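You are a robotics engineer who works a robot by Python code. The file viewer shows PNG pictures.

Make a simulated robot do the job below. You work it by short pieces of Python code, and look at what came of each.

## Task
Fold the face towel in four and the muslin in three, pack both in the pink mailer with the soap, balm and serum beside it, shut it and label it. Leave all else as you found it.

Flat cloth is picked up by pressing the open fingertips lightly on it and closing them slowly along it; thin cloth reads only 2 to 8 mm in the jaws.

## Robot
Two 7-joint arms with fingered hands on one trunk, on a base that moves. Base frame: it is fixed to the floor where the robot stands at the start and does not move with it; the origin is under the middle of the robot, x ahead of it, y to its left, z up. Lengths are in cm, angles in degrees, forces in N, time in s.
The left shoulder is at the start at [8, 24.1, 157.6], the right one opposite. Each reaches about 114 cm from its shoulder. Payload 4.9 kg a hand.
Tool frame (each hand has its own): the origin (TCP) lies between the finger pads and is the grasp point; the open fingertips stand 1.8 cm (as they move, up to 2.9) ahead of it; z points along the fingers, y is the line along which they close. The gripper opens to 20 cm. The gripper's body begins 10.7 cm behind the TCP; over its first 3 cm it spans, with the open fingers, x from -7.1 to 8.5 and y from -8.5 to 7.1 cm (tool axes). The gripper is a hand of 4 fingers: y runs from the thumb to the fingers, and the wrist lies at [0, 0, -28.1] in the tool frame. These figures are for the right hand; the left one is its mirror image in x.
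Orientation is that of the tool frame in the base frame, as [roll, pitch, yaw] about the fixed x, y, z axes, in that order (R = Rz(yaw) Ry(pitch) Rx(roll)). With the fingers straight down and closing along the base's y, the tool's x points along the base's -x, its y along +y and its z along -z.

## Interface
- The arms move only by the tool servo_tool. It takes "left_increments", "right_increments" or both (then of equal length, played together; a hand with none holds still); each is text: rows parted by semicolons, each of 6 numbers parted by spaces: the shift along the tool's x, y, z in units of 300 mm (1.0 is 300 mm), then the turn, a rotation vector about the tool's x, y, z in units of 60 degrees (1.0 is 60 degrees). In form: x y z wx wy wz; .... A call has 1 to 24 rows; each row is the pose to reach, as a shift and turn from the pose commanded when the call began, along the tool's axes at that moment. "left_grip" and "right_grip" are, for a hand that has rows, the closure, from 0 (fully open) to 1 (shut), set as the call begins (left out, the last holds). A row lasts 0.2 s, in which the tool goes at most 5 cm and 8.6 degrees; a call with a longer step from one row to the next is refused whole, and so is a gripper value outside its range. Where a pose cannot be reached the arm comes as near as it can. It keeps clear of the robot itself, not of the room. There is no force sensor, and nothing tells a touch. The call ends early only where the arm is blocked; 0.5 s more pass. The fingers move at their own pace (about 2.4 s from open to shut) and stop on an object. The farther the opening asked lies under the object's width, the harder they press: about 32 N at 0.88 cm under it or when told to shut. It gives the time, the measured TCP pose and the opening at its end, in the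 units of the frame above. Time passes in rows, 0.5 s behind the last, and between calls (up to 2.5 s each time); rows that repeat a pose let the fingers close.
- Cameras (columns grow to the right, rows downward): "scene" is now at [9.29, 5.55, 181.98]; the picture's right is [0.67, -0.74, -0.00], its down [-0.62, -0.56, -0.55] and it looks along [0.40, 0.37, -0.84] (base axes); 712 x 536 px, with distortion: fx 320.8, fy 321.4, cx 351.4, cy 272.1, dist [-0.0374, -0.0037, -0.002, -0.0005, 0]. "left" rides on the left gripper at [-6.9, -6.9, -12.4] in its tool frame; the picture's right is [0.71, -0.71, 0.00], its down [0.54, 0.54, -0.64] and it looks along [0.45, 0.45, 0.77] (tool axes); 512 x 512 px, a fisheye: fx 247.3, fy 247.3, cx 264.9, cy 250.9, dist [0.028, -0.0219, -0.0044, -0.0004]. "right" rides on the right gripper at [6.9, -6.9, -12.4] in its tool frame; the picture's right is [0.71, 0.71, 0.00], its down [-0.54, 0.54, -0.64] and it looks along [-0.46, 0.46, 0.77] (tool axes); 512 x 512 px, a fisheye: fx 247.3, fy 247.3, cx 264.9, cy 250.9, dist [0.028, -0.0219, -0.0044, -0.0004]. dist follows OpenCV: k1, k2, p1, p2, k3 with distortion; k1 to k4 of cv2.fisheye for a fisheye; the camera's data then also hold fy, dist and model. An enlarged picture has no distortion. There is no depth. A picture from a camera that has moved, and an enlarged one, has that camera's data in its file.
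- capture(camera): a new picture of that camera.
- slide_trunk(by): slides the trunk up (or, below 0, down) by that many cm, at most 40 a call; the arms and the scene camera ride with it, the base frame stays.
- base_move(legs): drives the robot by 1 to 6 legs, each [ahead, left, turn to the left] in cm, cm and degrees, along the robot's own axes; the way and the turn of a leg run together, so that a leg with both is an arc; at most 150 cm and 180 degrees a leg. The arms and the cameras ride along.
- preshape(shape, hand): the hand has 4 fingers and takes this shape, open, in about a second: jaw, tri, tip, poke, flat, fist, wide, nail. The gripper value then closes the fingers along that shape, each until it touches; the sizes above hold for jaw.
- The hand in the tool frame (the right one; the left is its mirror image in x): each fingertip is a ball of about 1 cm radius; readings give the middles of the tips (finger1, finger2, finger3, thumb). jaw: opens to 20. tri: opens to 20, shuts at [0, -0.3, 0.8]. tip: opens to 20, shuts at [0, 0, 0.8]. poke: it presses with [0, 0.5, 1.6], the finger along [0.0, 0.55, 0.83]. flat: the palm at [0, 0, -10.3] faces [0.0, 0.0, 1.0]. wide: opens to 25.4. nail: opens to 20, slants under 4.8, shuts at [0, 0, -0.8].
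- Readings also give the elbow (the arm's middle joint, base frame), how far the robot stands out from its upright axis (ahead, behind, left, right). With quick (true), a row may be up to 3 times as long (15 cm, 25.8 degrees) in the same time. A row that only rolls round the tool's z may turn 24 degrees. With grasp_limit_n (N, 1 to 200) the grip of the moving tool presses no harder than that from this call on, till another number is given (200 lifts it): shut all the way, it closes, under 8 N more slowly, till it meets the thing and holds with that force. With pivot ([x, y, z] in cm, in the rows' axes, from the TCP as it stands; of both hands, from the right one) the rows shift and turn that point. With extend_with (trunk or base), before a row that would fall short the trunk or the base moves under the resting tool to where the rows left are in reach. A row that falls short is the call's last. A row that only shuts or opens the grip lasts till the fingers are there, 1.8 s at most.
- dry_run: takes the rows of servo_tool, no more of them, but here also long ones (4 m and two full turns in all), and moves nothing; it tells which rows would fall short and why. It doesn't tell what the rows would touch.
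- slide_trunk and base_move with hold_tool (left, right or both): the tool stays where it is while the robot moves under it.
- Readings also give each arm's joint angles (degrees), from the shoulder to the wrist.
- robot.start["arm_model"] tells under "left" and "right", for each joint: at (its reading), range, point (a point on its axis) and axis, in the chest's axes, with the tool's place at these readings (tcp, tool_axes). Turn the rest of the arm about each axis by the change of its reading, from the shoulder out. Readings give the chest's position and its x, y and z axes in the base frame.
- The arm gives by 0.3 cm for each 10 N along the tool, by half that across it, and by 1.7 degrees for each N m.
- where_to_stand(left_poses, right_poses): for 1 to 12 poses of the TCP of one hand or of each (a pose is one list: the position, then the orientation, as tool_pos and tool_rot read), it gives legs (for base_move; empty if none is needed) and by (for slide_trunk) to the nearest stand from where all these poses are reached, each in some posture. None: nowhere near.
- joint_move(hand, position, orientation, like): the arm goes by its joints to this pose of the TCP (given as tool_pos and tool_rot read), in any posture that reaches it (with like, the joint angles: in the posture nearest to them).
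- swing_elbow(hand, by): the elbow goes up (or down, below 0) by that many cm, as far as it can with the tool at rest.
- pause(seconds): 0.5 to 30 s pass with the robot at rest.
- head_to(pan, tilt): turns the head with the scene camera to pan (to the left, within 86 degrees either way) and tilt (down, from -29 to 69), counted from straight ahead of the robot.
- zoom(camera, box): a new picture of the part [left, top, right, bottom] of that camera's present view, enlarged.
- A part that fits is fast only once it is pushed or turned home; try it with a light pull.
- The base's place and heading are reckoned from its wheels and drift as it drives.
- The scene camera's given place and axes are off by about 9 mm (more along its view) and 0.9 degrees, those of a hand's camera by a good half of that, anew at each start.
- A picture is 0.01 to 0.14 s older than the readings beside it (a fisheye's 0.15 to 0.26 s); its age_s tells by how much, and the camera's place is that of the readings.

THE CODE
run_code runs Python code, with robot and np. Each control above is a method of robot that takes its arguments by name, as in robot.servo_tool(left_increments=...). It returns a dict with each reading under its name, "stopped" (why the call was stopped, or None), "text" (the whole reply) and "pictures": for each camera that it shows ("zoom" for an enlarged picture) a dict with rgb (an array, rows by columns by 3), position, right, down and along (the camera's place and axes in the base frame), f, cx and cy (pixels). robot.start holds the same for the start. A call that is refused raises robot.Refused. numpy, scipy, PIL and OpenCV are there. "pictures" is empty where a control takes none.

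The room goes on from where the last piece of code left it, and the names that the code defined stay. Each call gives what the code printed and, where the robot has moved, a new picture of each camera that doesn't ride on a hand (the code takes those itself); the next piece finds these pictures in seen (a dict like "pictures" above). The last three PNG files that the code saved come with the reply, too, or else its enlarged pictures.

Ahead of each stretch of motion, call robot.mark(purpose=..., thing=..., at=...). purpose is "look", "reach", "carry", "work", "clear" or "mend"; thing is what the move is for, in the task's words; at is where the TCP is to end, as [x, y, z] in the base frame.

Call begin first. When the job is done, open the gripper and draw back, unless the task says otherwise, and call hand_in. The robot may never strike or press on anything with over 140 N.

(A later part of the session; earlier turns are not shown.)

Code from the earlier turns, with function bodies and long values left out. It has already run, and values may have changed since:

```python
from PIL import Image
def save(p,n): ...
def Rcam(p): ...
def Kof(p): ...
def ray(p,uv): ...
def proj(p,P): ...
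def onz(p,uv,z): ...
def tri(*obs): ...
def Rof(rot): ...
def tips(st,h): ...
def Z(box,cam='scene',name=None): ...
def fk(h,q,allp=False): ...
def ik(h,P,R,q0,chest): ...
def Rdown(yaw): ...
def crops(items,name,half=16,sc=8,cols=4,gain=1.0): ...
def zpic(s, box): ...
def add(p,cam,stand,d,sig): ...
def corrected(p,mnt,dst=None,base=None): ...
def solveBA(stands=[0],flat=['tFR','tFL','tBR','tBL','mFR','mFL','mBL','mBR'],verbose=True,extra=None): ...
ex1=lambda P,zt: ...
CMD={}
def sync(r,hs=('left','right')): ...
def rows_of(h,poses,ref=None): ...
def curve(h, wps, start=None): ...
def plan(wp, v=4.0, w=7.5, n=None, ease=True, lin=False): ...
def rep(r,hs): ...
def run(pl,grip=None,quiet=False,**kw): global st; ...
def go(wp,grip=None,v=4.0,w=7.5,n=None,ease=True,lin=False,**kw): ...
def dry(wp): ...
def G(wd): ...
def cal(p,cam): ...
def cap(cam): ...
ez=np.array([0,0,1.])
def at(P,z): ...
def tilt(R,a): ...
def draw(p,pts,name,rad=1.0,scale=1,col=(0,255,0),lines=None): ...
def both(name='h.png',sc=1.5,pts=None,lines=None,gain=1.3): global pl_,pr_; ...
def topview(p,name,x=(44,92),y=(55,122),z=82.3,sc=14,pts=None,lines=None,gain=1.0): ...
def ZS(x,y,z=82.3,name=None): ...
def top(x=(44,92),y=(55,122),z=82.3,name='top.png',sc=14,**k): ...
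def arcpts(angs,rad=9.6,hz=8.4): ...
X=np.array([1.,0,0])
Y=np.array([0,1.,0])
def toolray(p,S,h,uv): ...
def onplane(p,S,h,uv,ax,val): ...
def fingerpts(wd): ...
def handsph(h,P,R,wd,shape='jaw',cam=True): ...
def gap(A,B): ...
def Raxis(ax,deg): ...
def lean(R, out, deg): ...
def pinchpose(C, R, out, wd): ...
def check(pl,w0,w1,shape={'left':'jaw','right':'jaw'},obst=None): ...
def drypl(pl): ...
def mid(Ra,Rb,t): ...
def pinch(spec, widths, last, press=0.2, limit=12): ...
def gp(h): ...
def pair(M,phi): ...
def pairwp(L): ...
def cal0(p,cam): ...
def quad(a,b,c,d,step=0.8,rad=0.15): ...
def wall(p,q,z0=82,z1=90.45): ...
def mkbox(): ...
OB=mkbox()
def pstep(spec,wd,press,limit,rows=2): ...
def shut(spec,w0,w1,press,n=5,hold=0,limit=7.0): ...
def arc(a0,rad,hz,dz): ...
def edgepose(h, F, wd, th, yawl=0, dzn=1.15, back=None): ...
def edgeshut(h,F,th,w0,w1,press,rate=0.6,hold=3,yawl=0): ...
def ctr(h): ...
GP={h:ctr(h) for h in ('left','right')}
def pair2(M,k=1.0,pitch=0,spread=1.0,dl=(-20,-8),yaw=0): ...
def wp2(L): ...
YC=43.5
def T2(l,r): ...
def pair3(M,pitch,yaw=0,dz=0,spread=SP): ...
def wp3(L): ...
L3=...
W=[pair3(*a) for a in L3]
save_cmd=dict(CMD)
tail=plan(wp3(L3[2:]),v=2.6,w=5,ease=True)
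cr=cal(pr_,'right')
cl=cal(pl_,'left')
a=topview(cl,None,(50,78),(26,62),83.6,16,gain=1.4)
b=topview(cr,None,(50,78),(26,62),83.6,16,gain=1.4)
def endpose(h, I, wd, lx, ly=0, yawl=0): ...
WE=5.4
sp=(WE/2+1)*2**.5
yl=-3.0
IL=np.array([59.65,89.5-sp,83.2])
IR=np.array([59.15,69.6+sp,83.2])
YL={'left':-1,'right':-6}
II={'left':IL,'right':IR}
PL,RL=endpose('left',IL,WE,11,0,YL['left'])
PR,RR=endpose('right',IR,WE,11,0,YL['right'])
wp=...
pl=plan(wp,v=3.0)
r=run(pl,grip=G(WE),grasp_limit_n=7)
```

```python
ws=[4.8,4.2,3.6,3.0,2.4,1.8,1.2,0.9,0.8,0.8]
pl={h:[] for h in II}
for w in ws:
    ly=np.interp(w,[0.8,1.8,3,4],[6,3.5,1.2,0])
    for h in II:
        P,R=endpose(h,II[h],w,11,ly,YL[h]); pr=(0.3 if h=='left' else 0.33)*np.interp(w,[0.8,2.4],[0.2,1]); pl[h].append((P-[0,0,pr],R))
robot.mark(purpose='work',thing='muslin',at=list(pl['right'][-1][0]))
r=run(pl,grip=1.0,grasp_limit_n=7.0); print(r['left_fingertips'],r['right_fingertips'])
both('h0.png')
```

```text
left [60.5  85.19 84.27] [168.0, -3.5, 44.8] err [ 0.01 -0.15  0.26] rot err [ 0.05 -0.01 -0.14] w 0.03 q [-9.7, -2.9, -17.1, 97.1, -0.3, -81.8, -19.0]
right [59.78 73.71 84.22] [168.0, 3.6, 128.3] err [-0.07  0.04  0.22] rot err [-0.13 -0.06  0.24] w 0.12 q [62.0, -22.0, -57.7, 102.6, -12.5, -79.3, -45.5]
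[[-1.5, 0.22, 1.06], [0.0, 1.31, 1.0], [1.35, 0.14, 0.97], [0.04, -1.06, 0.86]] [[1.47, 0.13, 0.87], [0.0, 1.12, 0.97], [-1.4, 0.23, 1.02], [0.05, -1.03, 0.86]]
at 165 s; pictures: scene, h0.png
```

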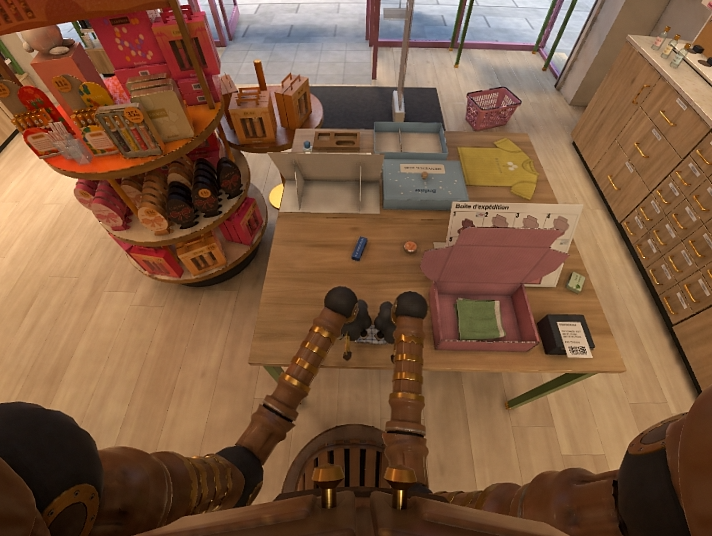

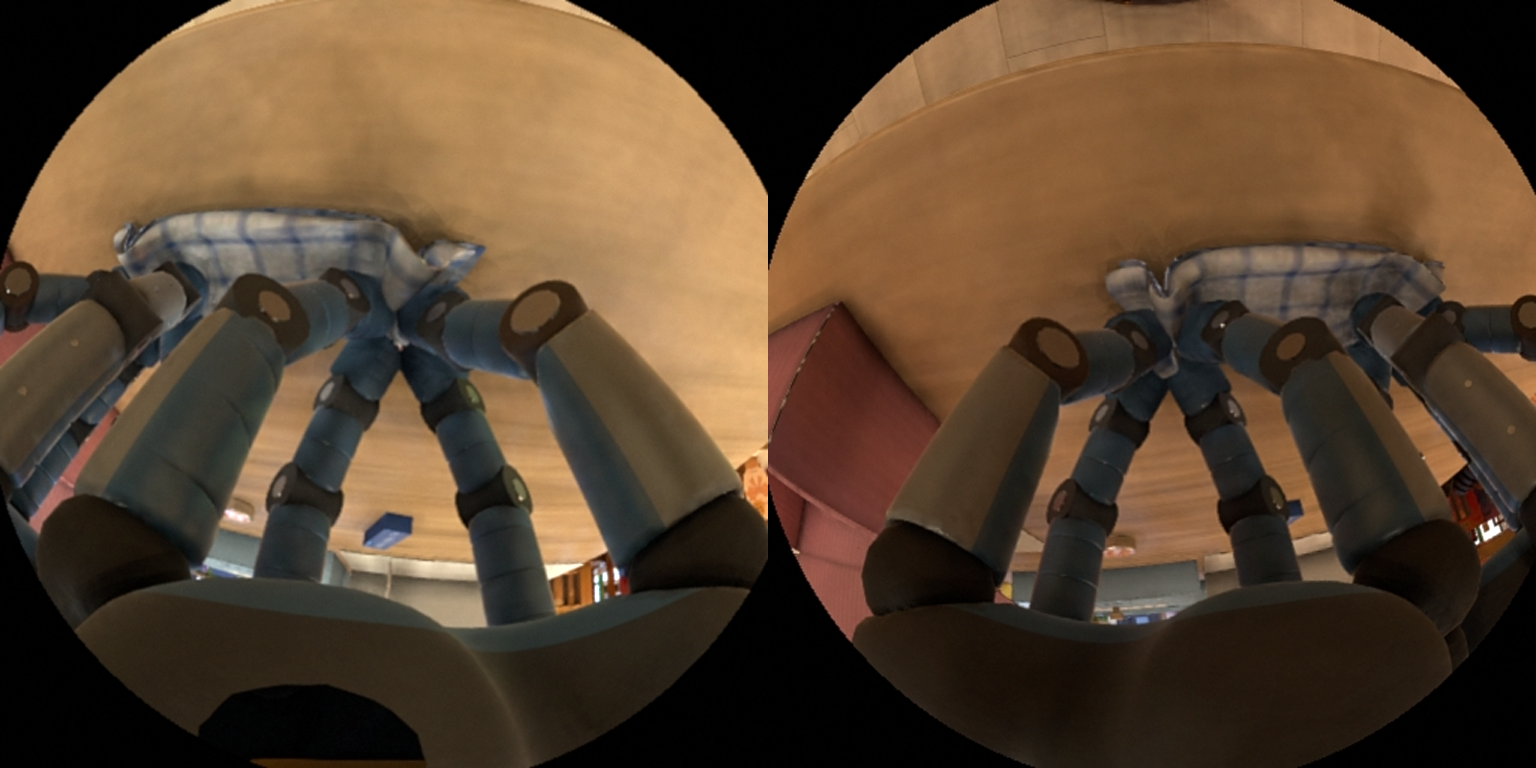

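```python
a,Ra=CMD['left']; b,Rb=CMD['right']; A0,B0=a.copy(),b.copy()
robot.mark(purpose='carry',thing='muslin',at=[66,38,86])
r=go({'left':[(a+[0,0,3],Ra),(a+[1,-2,8],Ra)],'right':[(b+[0,0,3],Rb),(b+[1,-2,8],Rb)]},v=1.8); print(r['left_fingertips'],r['right_fingertips'])
both('h0.png')
a_=robot.zoom(camera='right',box=[200,130,460,300])['pictures']['zoom']; b_=robot.zoom(camera='left',box=[70,110,330,280])['pictures']['zoom']
Image.fromarray(np.clip(np.hstack([b_['rgb'],a_['rgb']])*1.7,0,255).astype(np.uint8)).save('z0.png')
```

```text
left [61.4  83.29 92.01] [168.1, -3.5, 44.9] err [-0.09 -0.05  0.  ] rot err [ 0.13  0.06 -0.03] w 0.04 q [-10.9, 0.1, -18.3, 104.9, 0.0, -92.4, -16.4]
right [60.91 71.73 91.97] [168.0, 3.5, 128.2] err [ 0.06  0.06 -0.03] rot err [-0.06 -0.    0.14] w 0.05 q [64.7, -20.5, -61.5, 112.3, -11.9, -90.6, -46.3]
[[-1.5, 0.22, 1.06], [-0.03, 1.3, 0.93], [1.34, 0.14, 0.97], [0.04, -1.06, 0.86]] [[1.47, 0.13, 0.87], [0.0, 1.12, 0.97], [-1.4, 0.23, 1.02], [-0.04, -0.97, 0.82]]
at 172 s; pictures: scene, h0.png, z0.png
```

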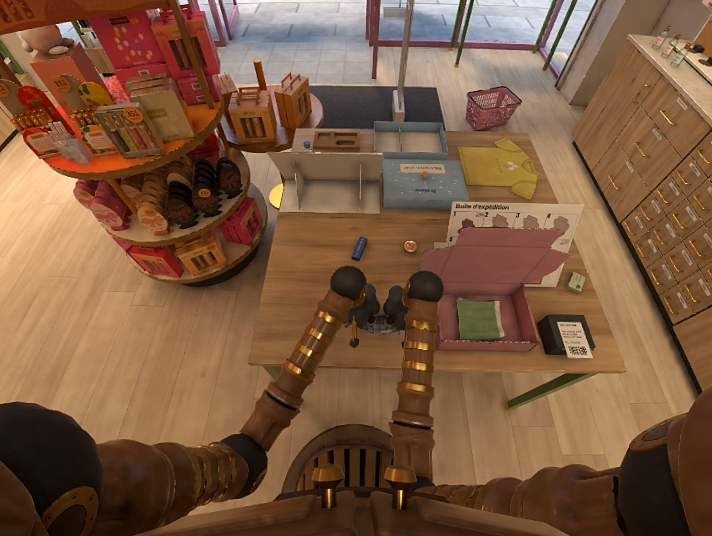

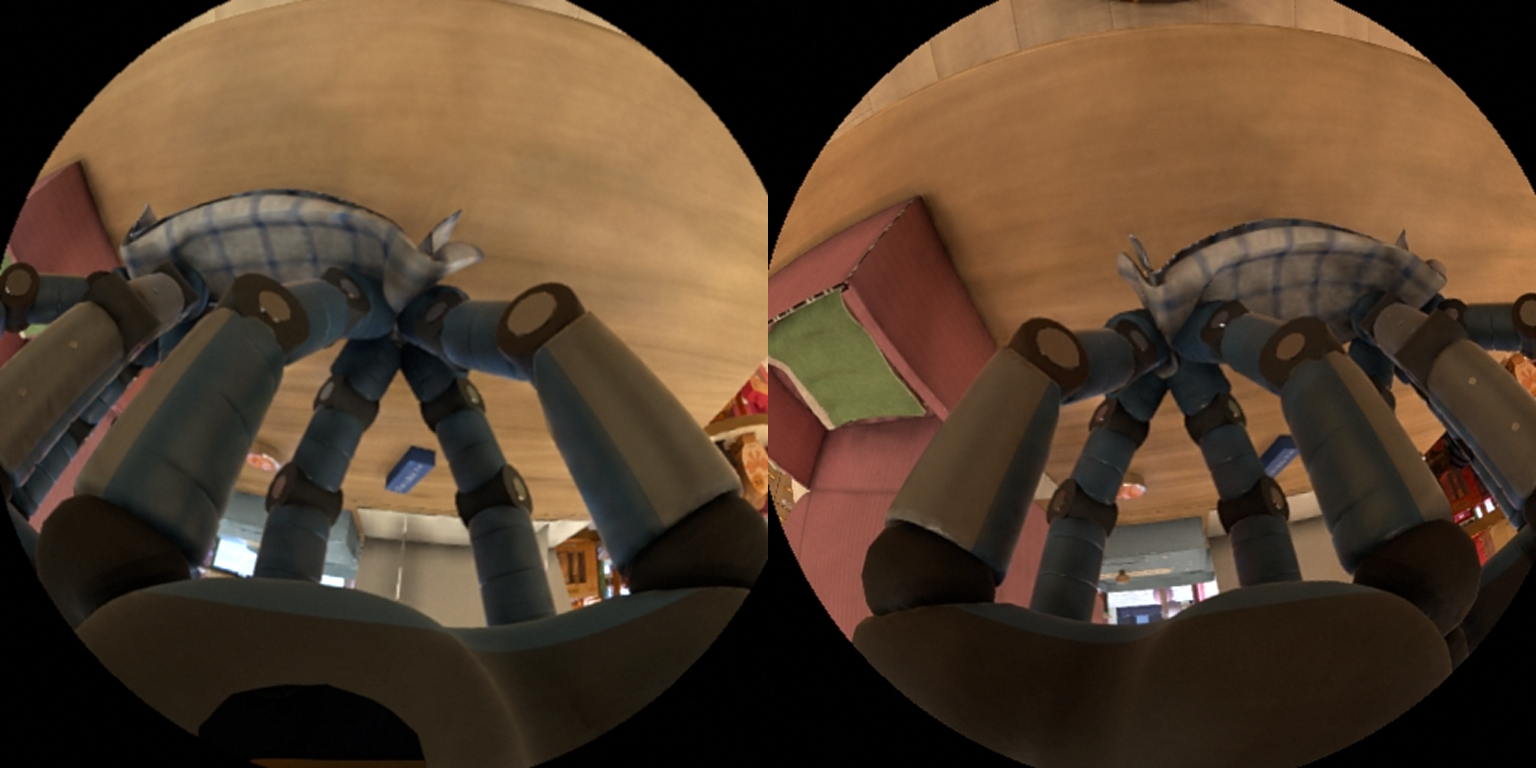

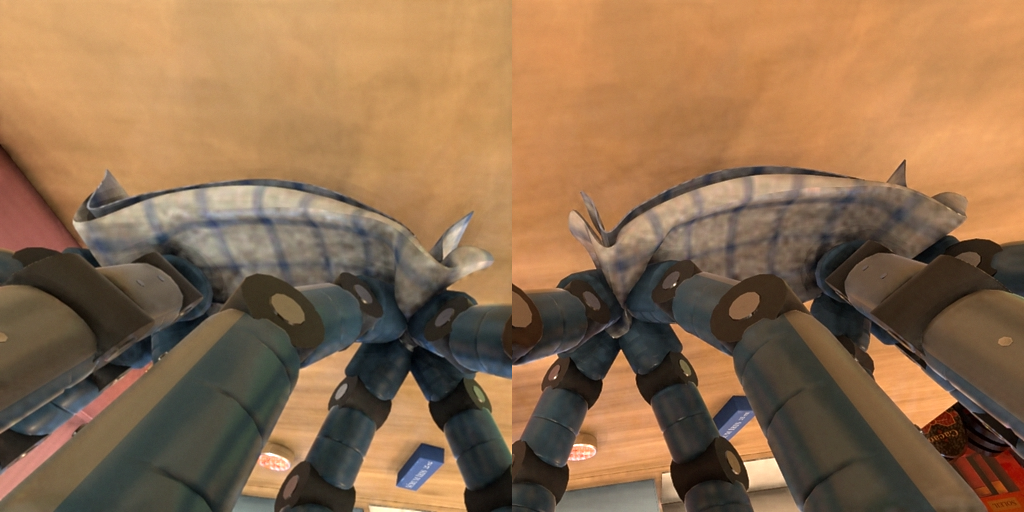

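```python
def mus(c,w=0.8,ly=6,yaw=0,ext=0):
    Q=Raxis(ez,yaw); m=(IL+IR)/2; out={}
    for h,s in (('left',1),('right',-1)):
        out[h]=endpose(h,np.array(c)+Q@(II[h]-m)+s*Y*ext,w,11,ly,YL[h]+yaw)
    return out
def wpm(L):
    W=[mus(*a) for a in L]; return {h:[w[h] for w in W] for h in II}
CM=np.array([66.3,43.9,85.0])
L=[([61.5,72,95.5],.8,7,0.5),([63,58,97.5],.8,8,1.5),([65,46,96],.8,8,3),(CM+[0,0,5],.8,7,3),(CM+[0,0,1.2],.8,6,3),(CM,.8,6,3)]
pl=plan(wpm(L),v=2.8); check(pl,dict(left=.6,right=.6),dict(left=.6,right=.6),obst=OB); drypl(pl)
for w,ly in ((2,4),(3,2.5),(3.6,2)):
    q=mus(CM,w,ly,3); S={h:handsph(h,*q[h],w) for h in q}; print(w,'gap %.1f'%gap(S['left'],S['right']),'box %.1f %.1f'%(gap(S['left'],OB),gap(S['right'],OB)))
r=run(pl); both('h0.png')
```

```text
rows 20 hand gap min 1.4 at 18 lowest 83.7 obst 2.0 at 19
every row is in reach
2 gap 1.1 box 1.5 1.4
3 gap 1.0 box 0.9 0.8
3.6 gap 1.1 box 0.5 0.5
left [67.12 49.71 85.91] [167.9, -3.2, 48.0] err [ 0.04 -0.03  0.04] rot err [-0.23  0.12  0.05] w 0.03 q [-42.5, 41.4, -24.6, 37.8, 9.5, -66.2, 17.3]
right [67.05 37.85 85.79] [167.9, 3.5, 131.4] err [-0.01 -0.2  -0.08] rot err [ 0.01 -0.08  0.35] w 0.05 q [75.9, 10.9, -55.2, 88.4, 17.9, -85.6, -62.0]
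at 179 s; pictures: scene, h0.png
```

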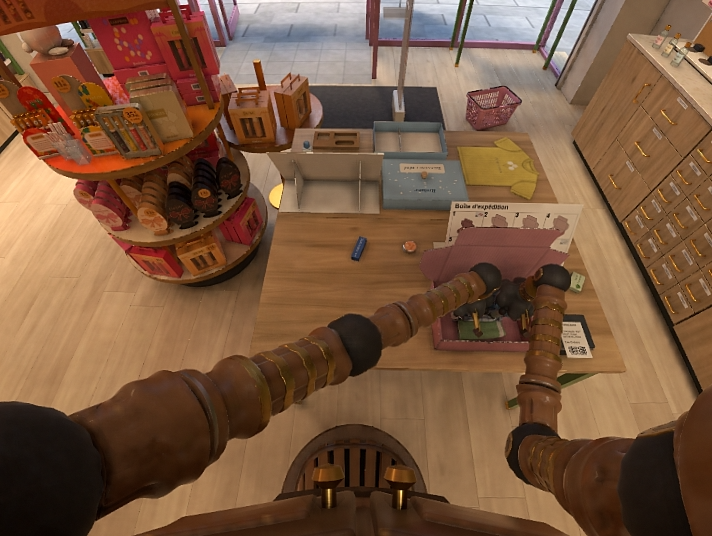

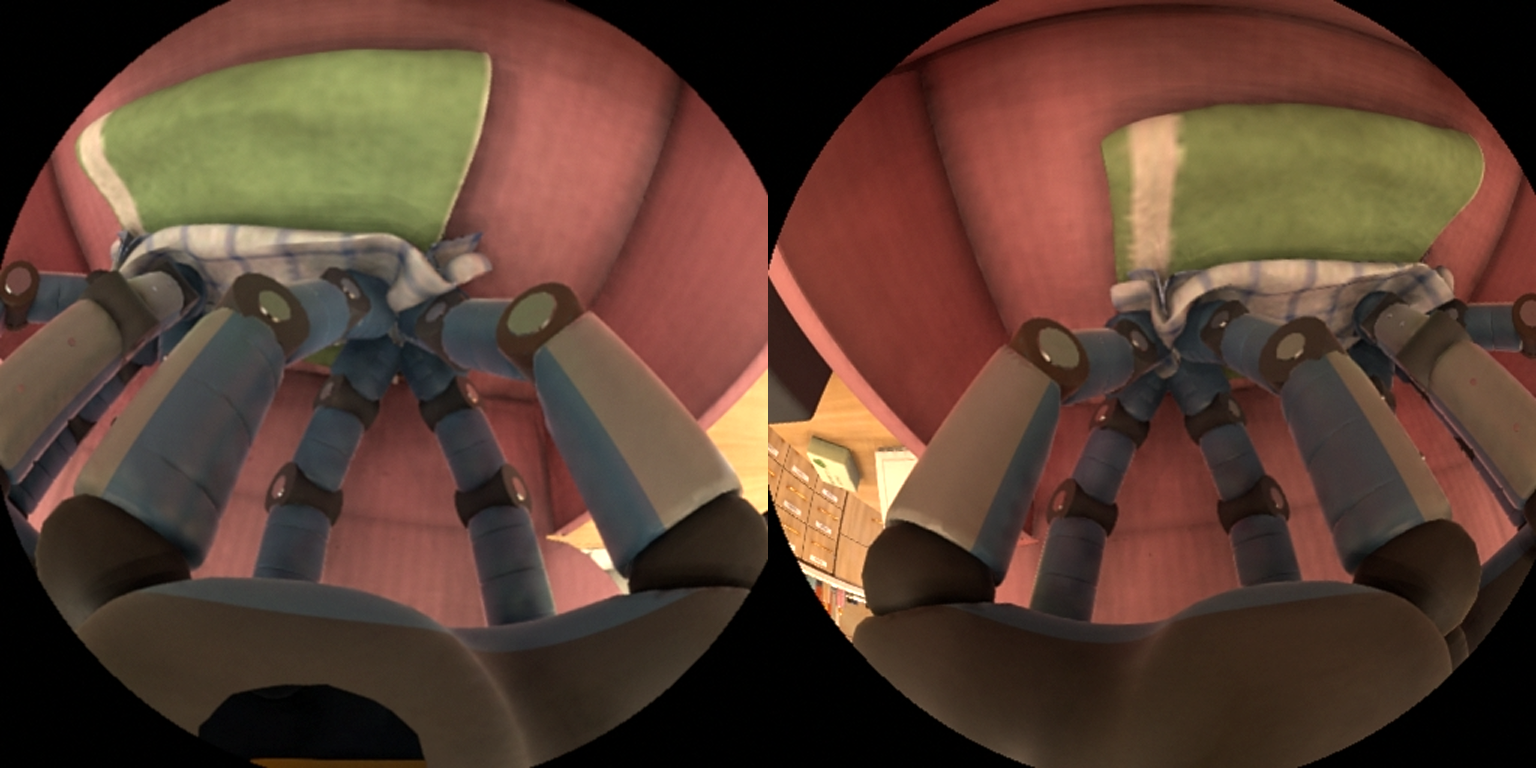

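```python
W=[mus(CM+[0,0,dz],w,ly,3) for w,ly,dz in ((1.8,4,-.15),(2.8,2.5,-.2),(3.4,2,-.2),(3.4,2,-.1))]
pl={h:[w[h] for w in W] for h in II}
robot.mark(purpose='clear',thing='muslin',at=[63,36,98])
r=run(pl,grip=G(3.4),grasp_limit_n=12); both('h1.png')
```

```text
left [67.91 50.42 85.79] [170.8, -6.1, 47.6] err [-0.05 -0.21 -0.19] rot err [-0.14  0.18 -0.1 ] w 3.46 q [-43.9, 45.2, -24.9, 30.9, 9.2, -66.6, 17.0]
right [67.94 37.02 85.93] [170.7, 6.2, 131.5] err [ 0.03 -0.12 -0.05] rot err [0.14 0.03 0.21] w 3.15 q [74.5, 11.8, -55.9, 88.2, 14.8, -84.6, -60.2]
at 182 s; pictures: scene, h1.png
```

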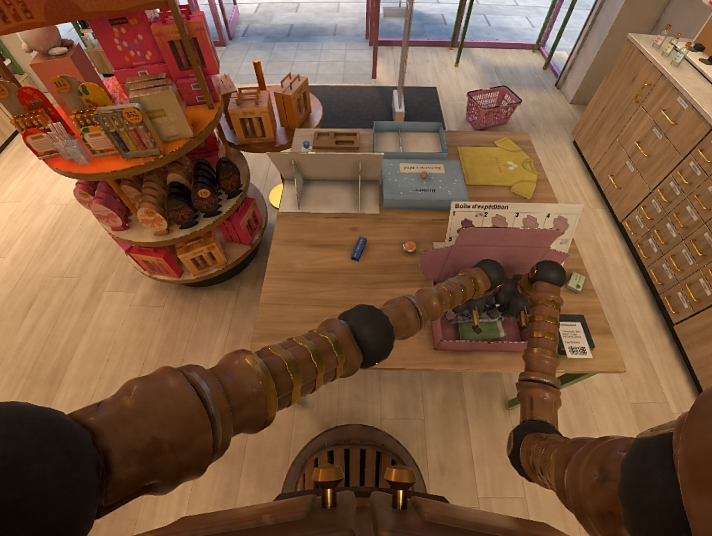

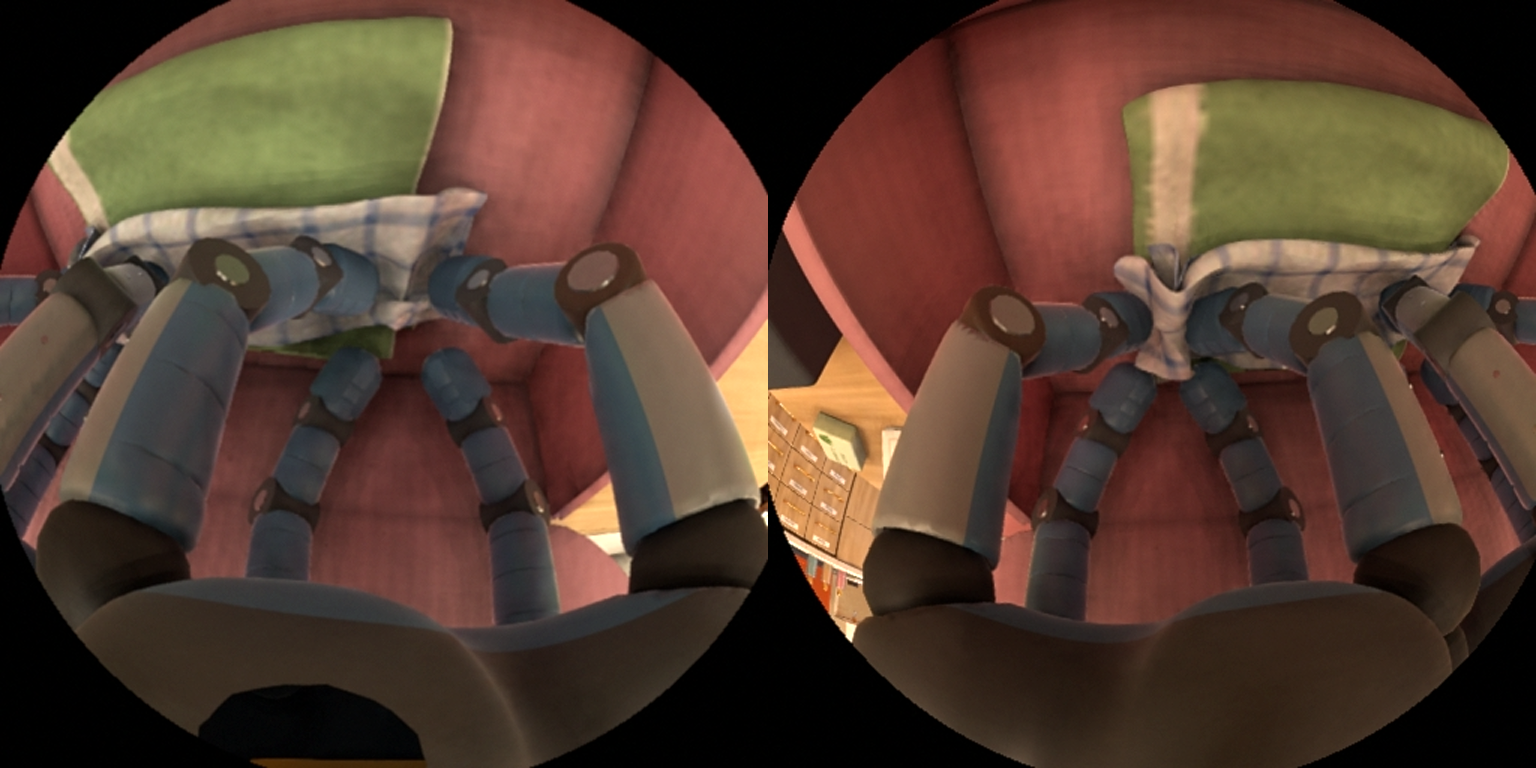

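```python
a,Ra=CMD['left']; Ir=CM+Raxis(ez,3)@(IR-(IL+IR)/2); print(Ir)
def rp(dy,dz,ly,w=3.4): return endpose('right',Ir+[0,dy,dz],w,11,ly,YL['right']+3)
wp={'left':[(a+[-.3,0,4],Ra),(a+[-2,1.5,11],Ra),(a+[-5,10,13],Ra),(a+[-7,20,12],Ra),(a+[-7,23,11],Ra)],
    'right':[rp(0,-.1,2),rp(0,-.1,0),rp(-.3,-.1,-8),rp(-1.5,-.2,-18),rp(-2.7,-.5,-24)]}
pl=plan(wp,v=2.6,w=5); check(pl,dict(left=3.4,right=3.4),dict(left=3.4,right=3.4),obst=OB); drypl(pl)
robot.mark(purpose='work',thing='muslin',at=list(pl['right'][-1][0]))
r=run(pl); both('h1.png'); p=ZS((52,78),(26,62),z=85,name='z0.png')
```

```text
[66.3  39.18 85.  ]
rows 16 hand gap min 1.0 at 0 lowest 83.3 obst 0.4 at 14
every row is in reach
left [60.83 73.57 96.92] [170.8, -6.3, 47.7] err [-0.13 -0.06 -0.06] rot err [ 0.01  0.04 -0.  ] w 3.4 q [-19.6, 10.0, -24.6, 101.2, -2.5, -101.2, 0.5]
right [68.02 35.12 86.3 ] [-170.0, 24.1, 136.4] err [ 0.07  0.01 -0.03] rot err [ 0.36 -0.13 -0.03] w 3.55 q [73.7, 6.7, -63.0, 90.5, -15.9, -79.1, -53.1]
at 187 s; pictures: scene, h1.png, z0.png
```

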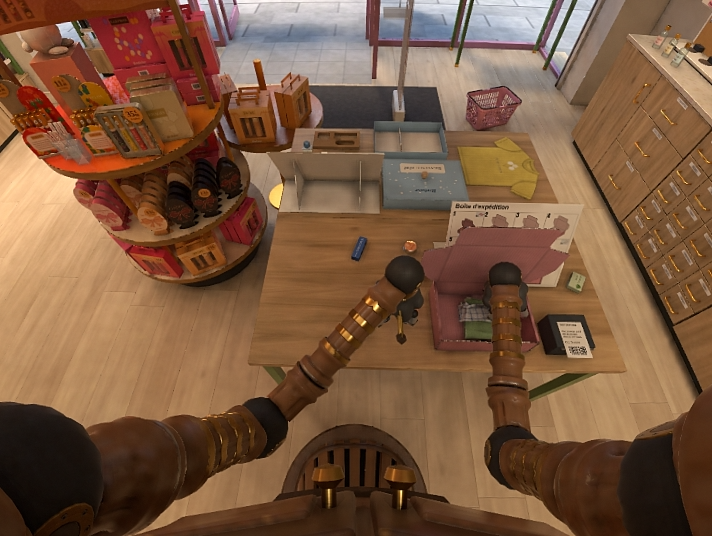

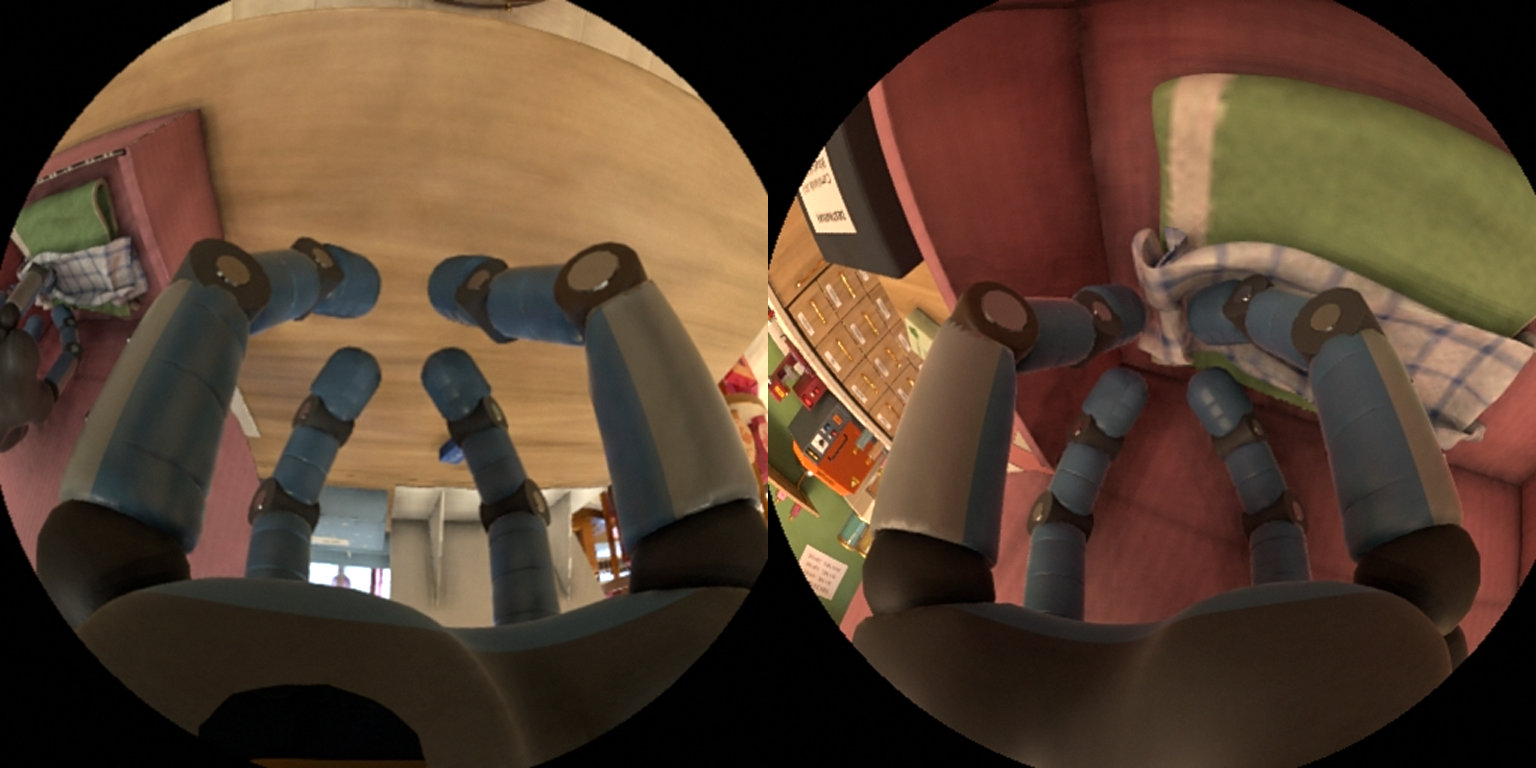

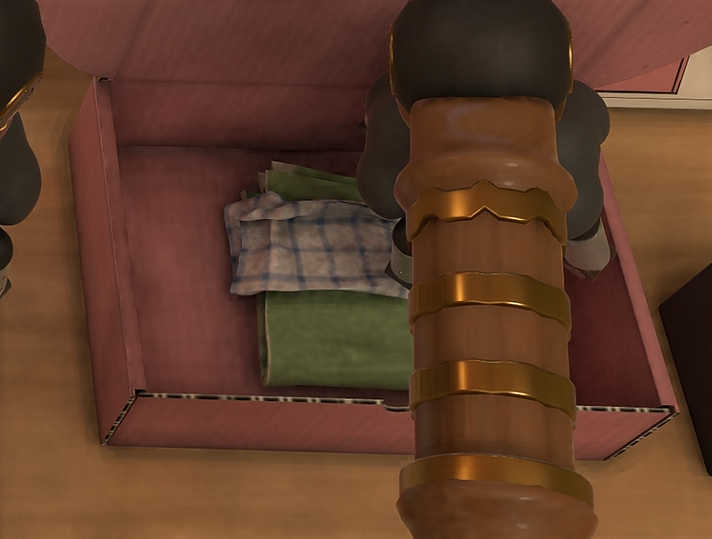

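```python
robot.mark(purpose='mend',thing='muslin',at=list(rp(1.6,0,0)[0]))
r=go({'right':[rp(-1.0,-.5,-18),rp(1.6,-.5,-6)]},v=1.2,w=4)
both('h1.png'); p=ZS((52,78),(26,62),z=85,name='z0.png')
a_=robot.zoom(camera='right',box=[190,120,350,280])['pictures']['zoom']; Image.fromarray(np.clip(a_['rgb']*1.7,0,255).astype(np.uint8)).save('z1.png'); print(tips(r,'right'))
```

```text
right [67.93 38.67 85.83] [176.6, 11.9, 132.4] err [ 0.01 -0.24 -0.01] rot err [-0.01  0.17  0.17] w 3.6 q [75.3, 8.7, -60.9, 91.1, 3.8, -83.3, -56.6]
[[66.46 40.54 84.52]
 [70.08 40.39 85.23]
 [69.88 36.7  85.63]
 [66.06 36.75 84.9 ]]
at 188 s; pictures: scene, h1.png, z0.png, z1.png
```

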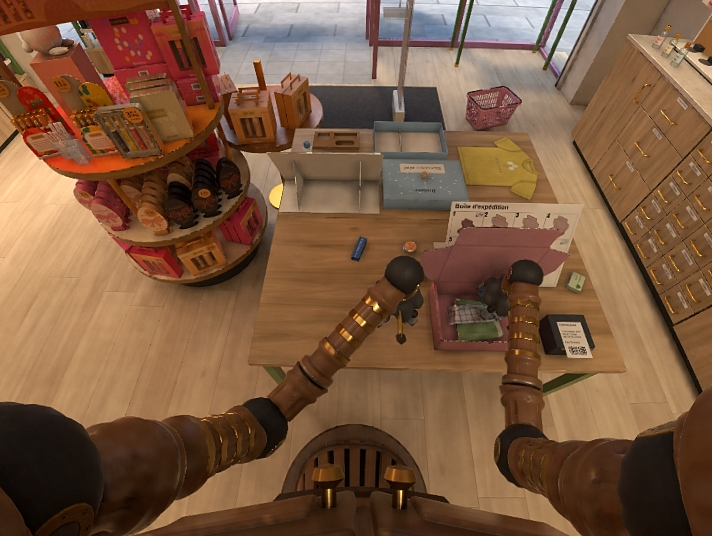

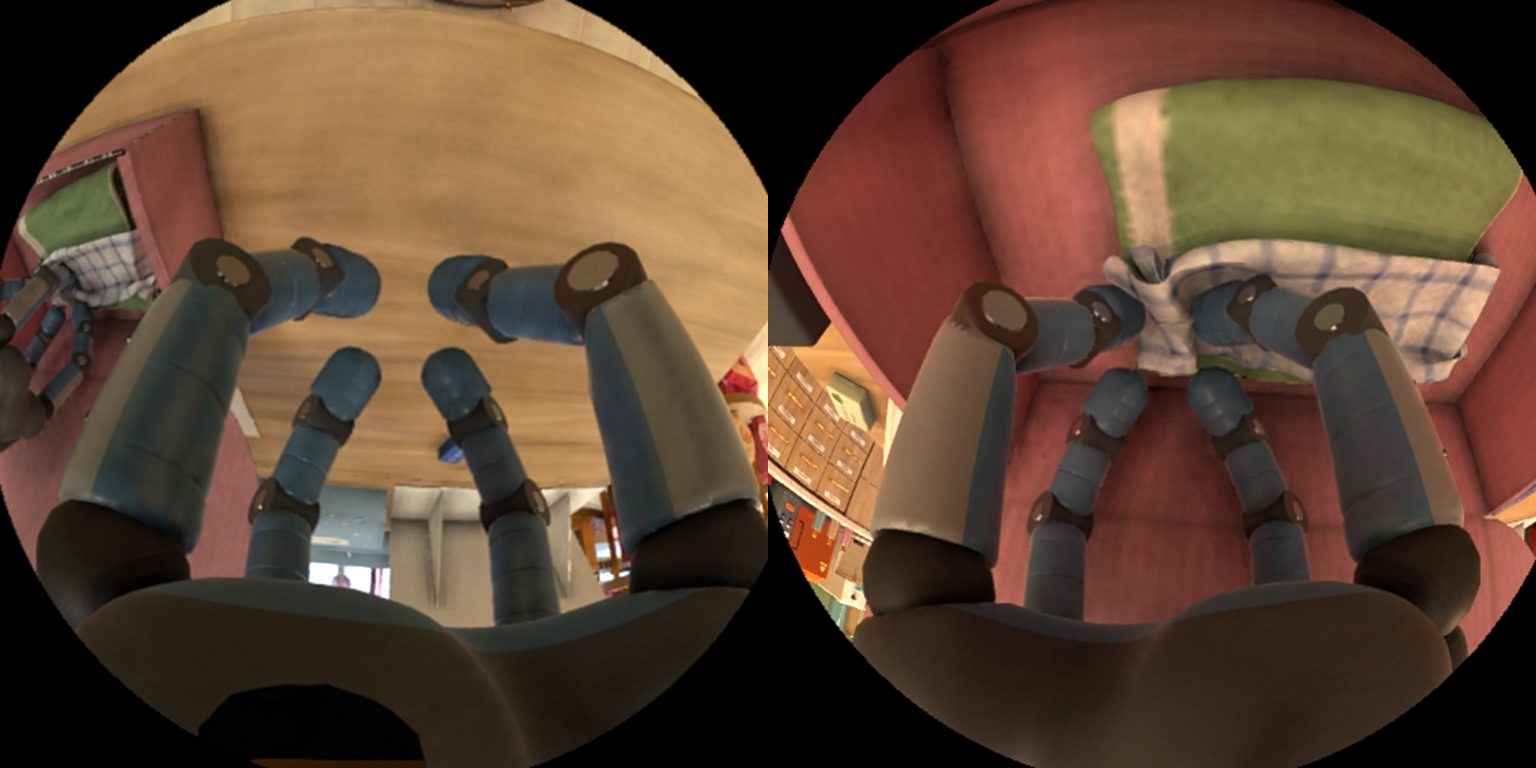

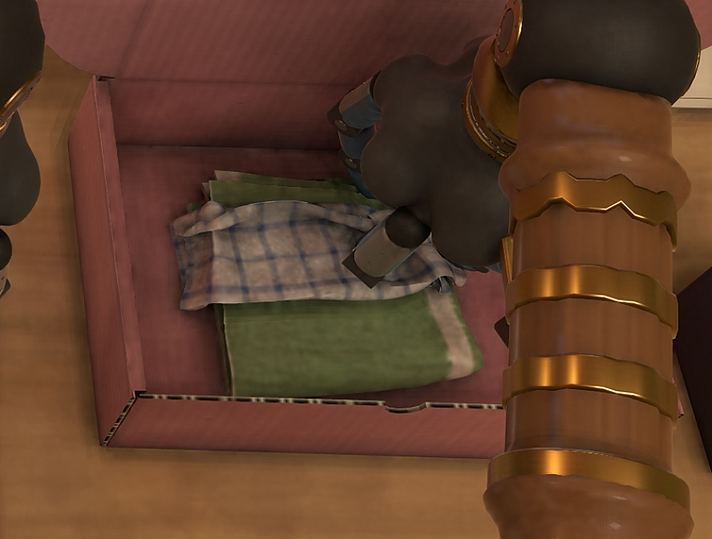

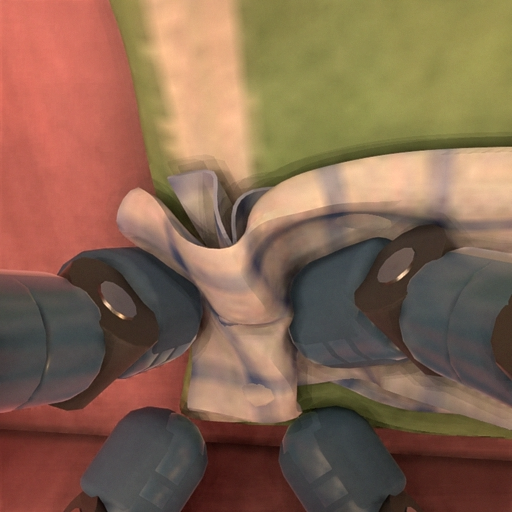

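```python
def rp2(y,z,ly,w,x=66.3): return endpose('right',np.array([x,y,z]),w,11,ly,-3)
ps=[rp2(40.55,85.05,-2,3.6)]; r=run({'right':ps},quiet=True)
ps=[rp2(yy,85.1,-2,w) for yy,w in ((40.4,3.0),(40.25,2.4),(40.1,1.8),(39.95,1.2),(39.9,.8),(39.9,.8),(39.9,.8))]
r=run({'right':ps},grip=1.0,grasp_limit_n=7); print(r['right_fingertips'])
pl=plan({'right':[rp2(39.8,87,-4,.8),rp2(38.6,88,-9,.8),rp2(37.3,87,-13,.8),rp2(37.1,85.3,-15,.8)]},v=1.0,w=4); check(pl,dict(left=3.4,right=.8),dict(left=3.4,right=.8),obst=OB)
r=run(pl)
both('h1.png'); p=ZS((52,78),(26,62),z=85,name='z0.png')
a_=robot.zoom(camera='right',box=[190,120,350,280])['pictures']['zoom']; Image.fromarray(np.clip(a_['rgb']*1.7,0,255).astype(np.uint8)).save('z1.png'); print(tips(r,'right'))
q=rp2(37.1,85.3,-19,3.4); print(gap(handsph('right',*q,3.4),OB))
```

```text
right [67.1  38.87 86.01] [173.2, 9.2, 131.7] err [ 0.03 -0.03 -0.1 ] rot err [ 0.24 -0.3   0.09] w 0.0 q [77.3, 7.6, -59.1, 92.0, 7.8, -84.3, -59.9]
[[1.4, 0.19, 0.98], [-0.05, 1.37, 0.94], [-1.1, -0.18, 0.98], [0.0, -1.28, 0.98]]
rows 9 hand gap min 20.3 at 8 lowest 84.1 obst 2.0 at 8
right [66.98 36.14 86.17] [-177.1, 18.1, 133.7] err [-0.1  -0.21 -0.33] rot err [ 0.3  -0.08 -0.18] w 0.0 q [75.8, 5.9, -60.7, 92.6, -7.0, -81.4, -57.5]
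[[66.37 36.98 84.8 ]
 [68.18 36.79 85.23]
 [67.74 35.01 85.59]
 [66.22 35.02 85.3 ]]
0.4291096125188686
at 193 s; pictures: scene, h1.png, z0.png, z1.png
```

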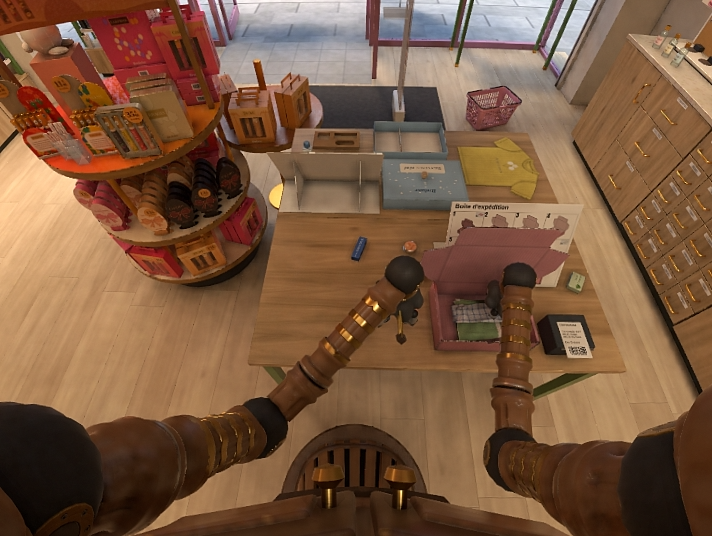

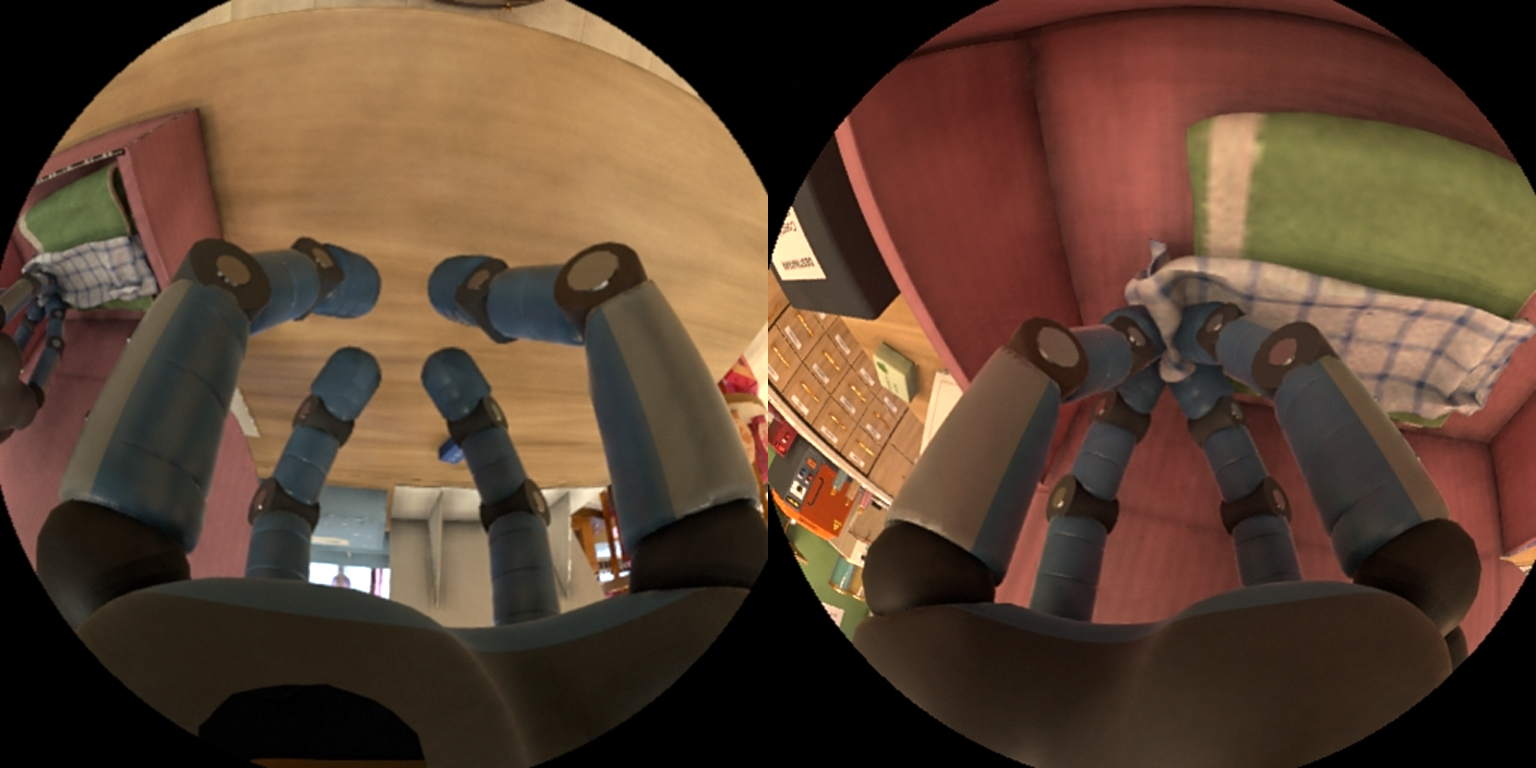

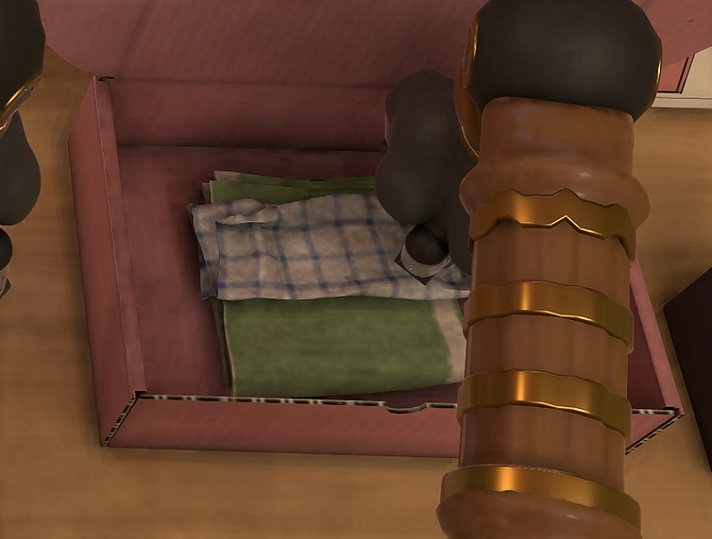

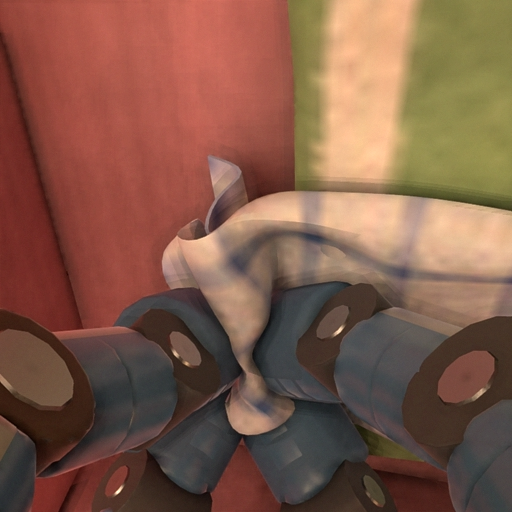

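```python
robot.mark(purpose='clear',thing='muslin',at=[62,36,97])
ps=[rp2(37.2,85.6,-17,2.0),rp2(37.3,85.7,-19,3.3),rp2(37.3,85.7,-19,3.4),rp2(37.3,85.9,-19,3.4)]
r=run({'right':ps},grip=G(3.4),grasp_limit_n=12,quiet=True)
pl=plan({'right':[rp2(37.8,88.5,-16,3.4,66),rp2(38.5,93,-8,3.4,64),rp2(37,96.5,0,3.4,60)]},v=2.5); check(pl,dict(left=3.4,right=3.4),dict(left=3.4,right=3.4),obst=OB)
r=run(pl)
both('h1.png'); p=ZS((52,78),(26,62),z=85,name='z0.png')
```

```text
rows 7 hand gap min 19.5 at 0 lowest 85.7 obst 0.5 at 0
right [61.69 34.91 97.45] [171.9, 7.6, 131.8] err [ 0.07 -0.09 -0.2 ] rot err [ 0.3  -0.1   0.37] w 3.3 q [83.9, 5.6, -54.7, 109.3, 9.9, -102.2, -68.1]
at 196 s; pictures: scene, h1.png, z0.png
```

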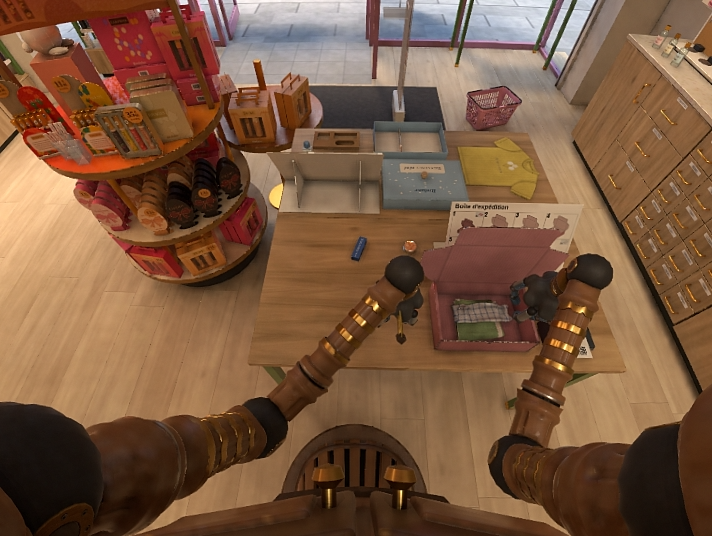

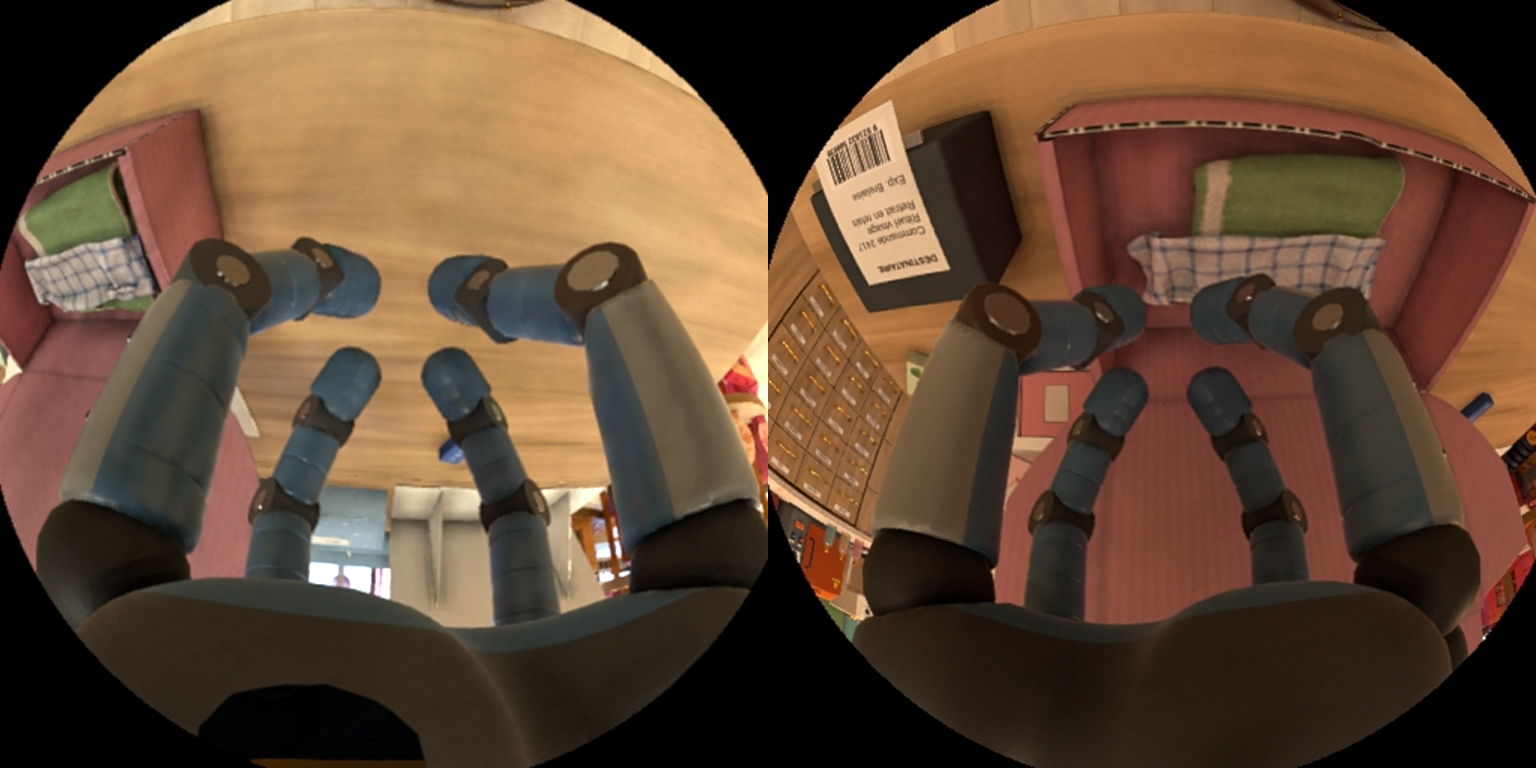

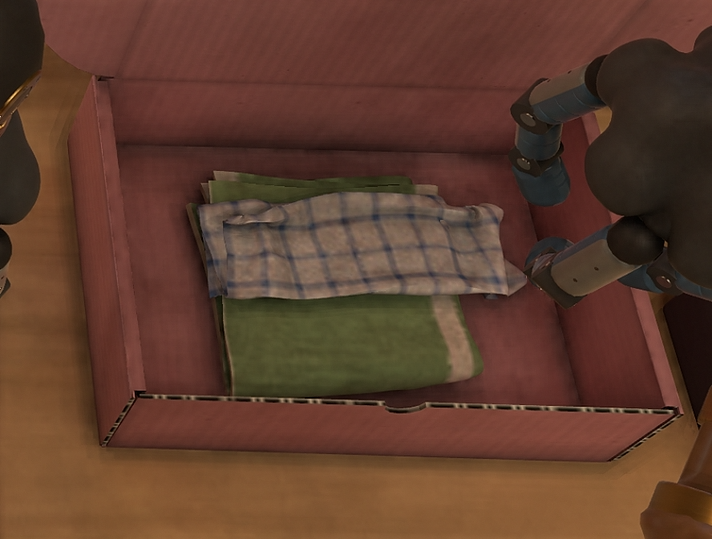

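```python
topview(p,'top.png',(52,78),(26,62),83.8,24,gain=1.5)
zs=ZS((82,102),(56,88),z=83.5,name='z0.png'); zo=ZS((72,88),(-4,14),z=83.5,name='z1.png')
```

```text
at 196 s; pictures: top.png, z0.png, z1.png
```

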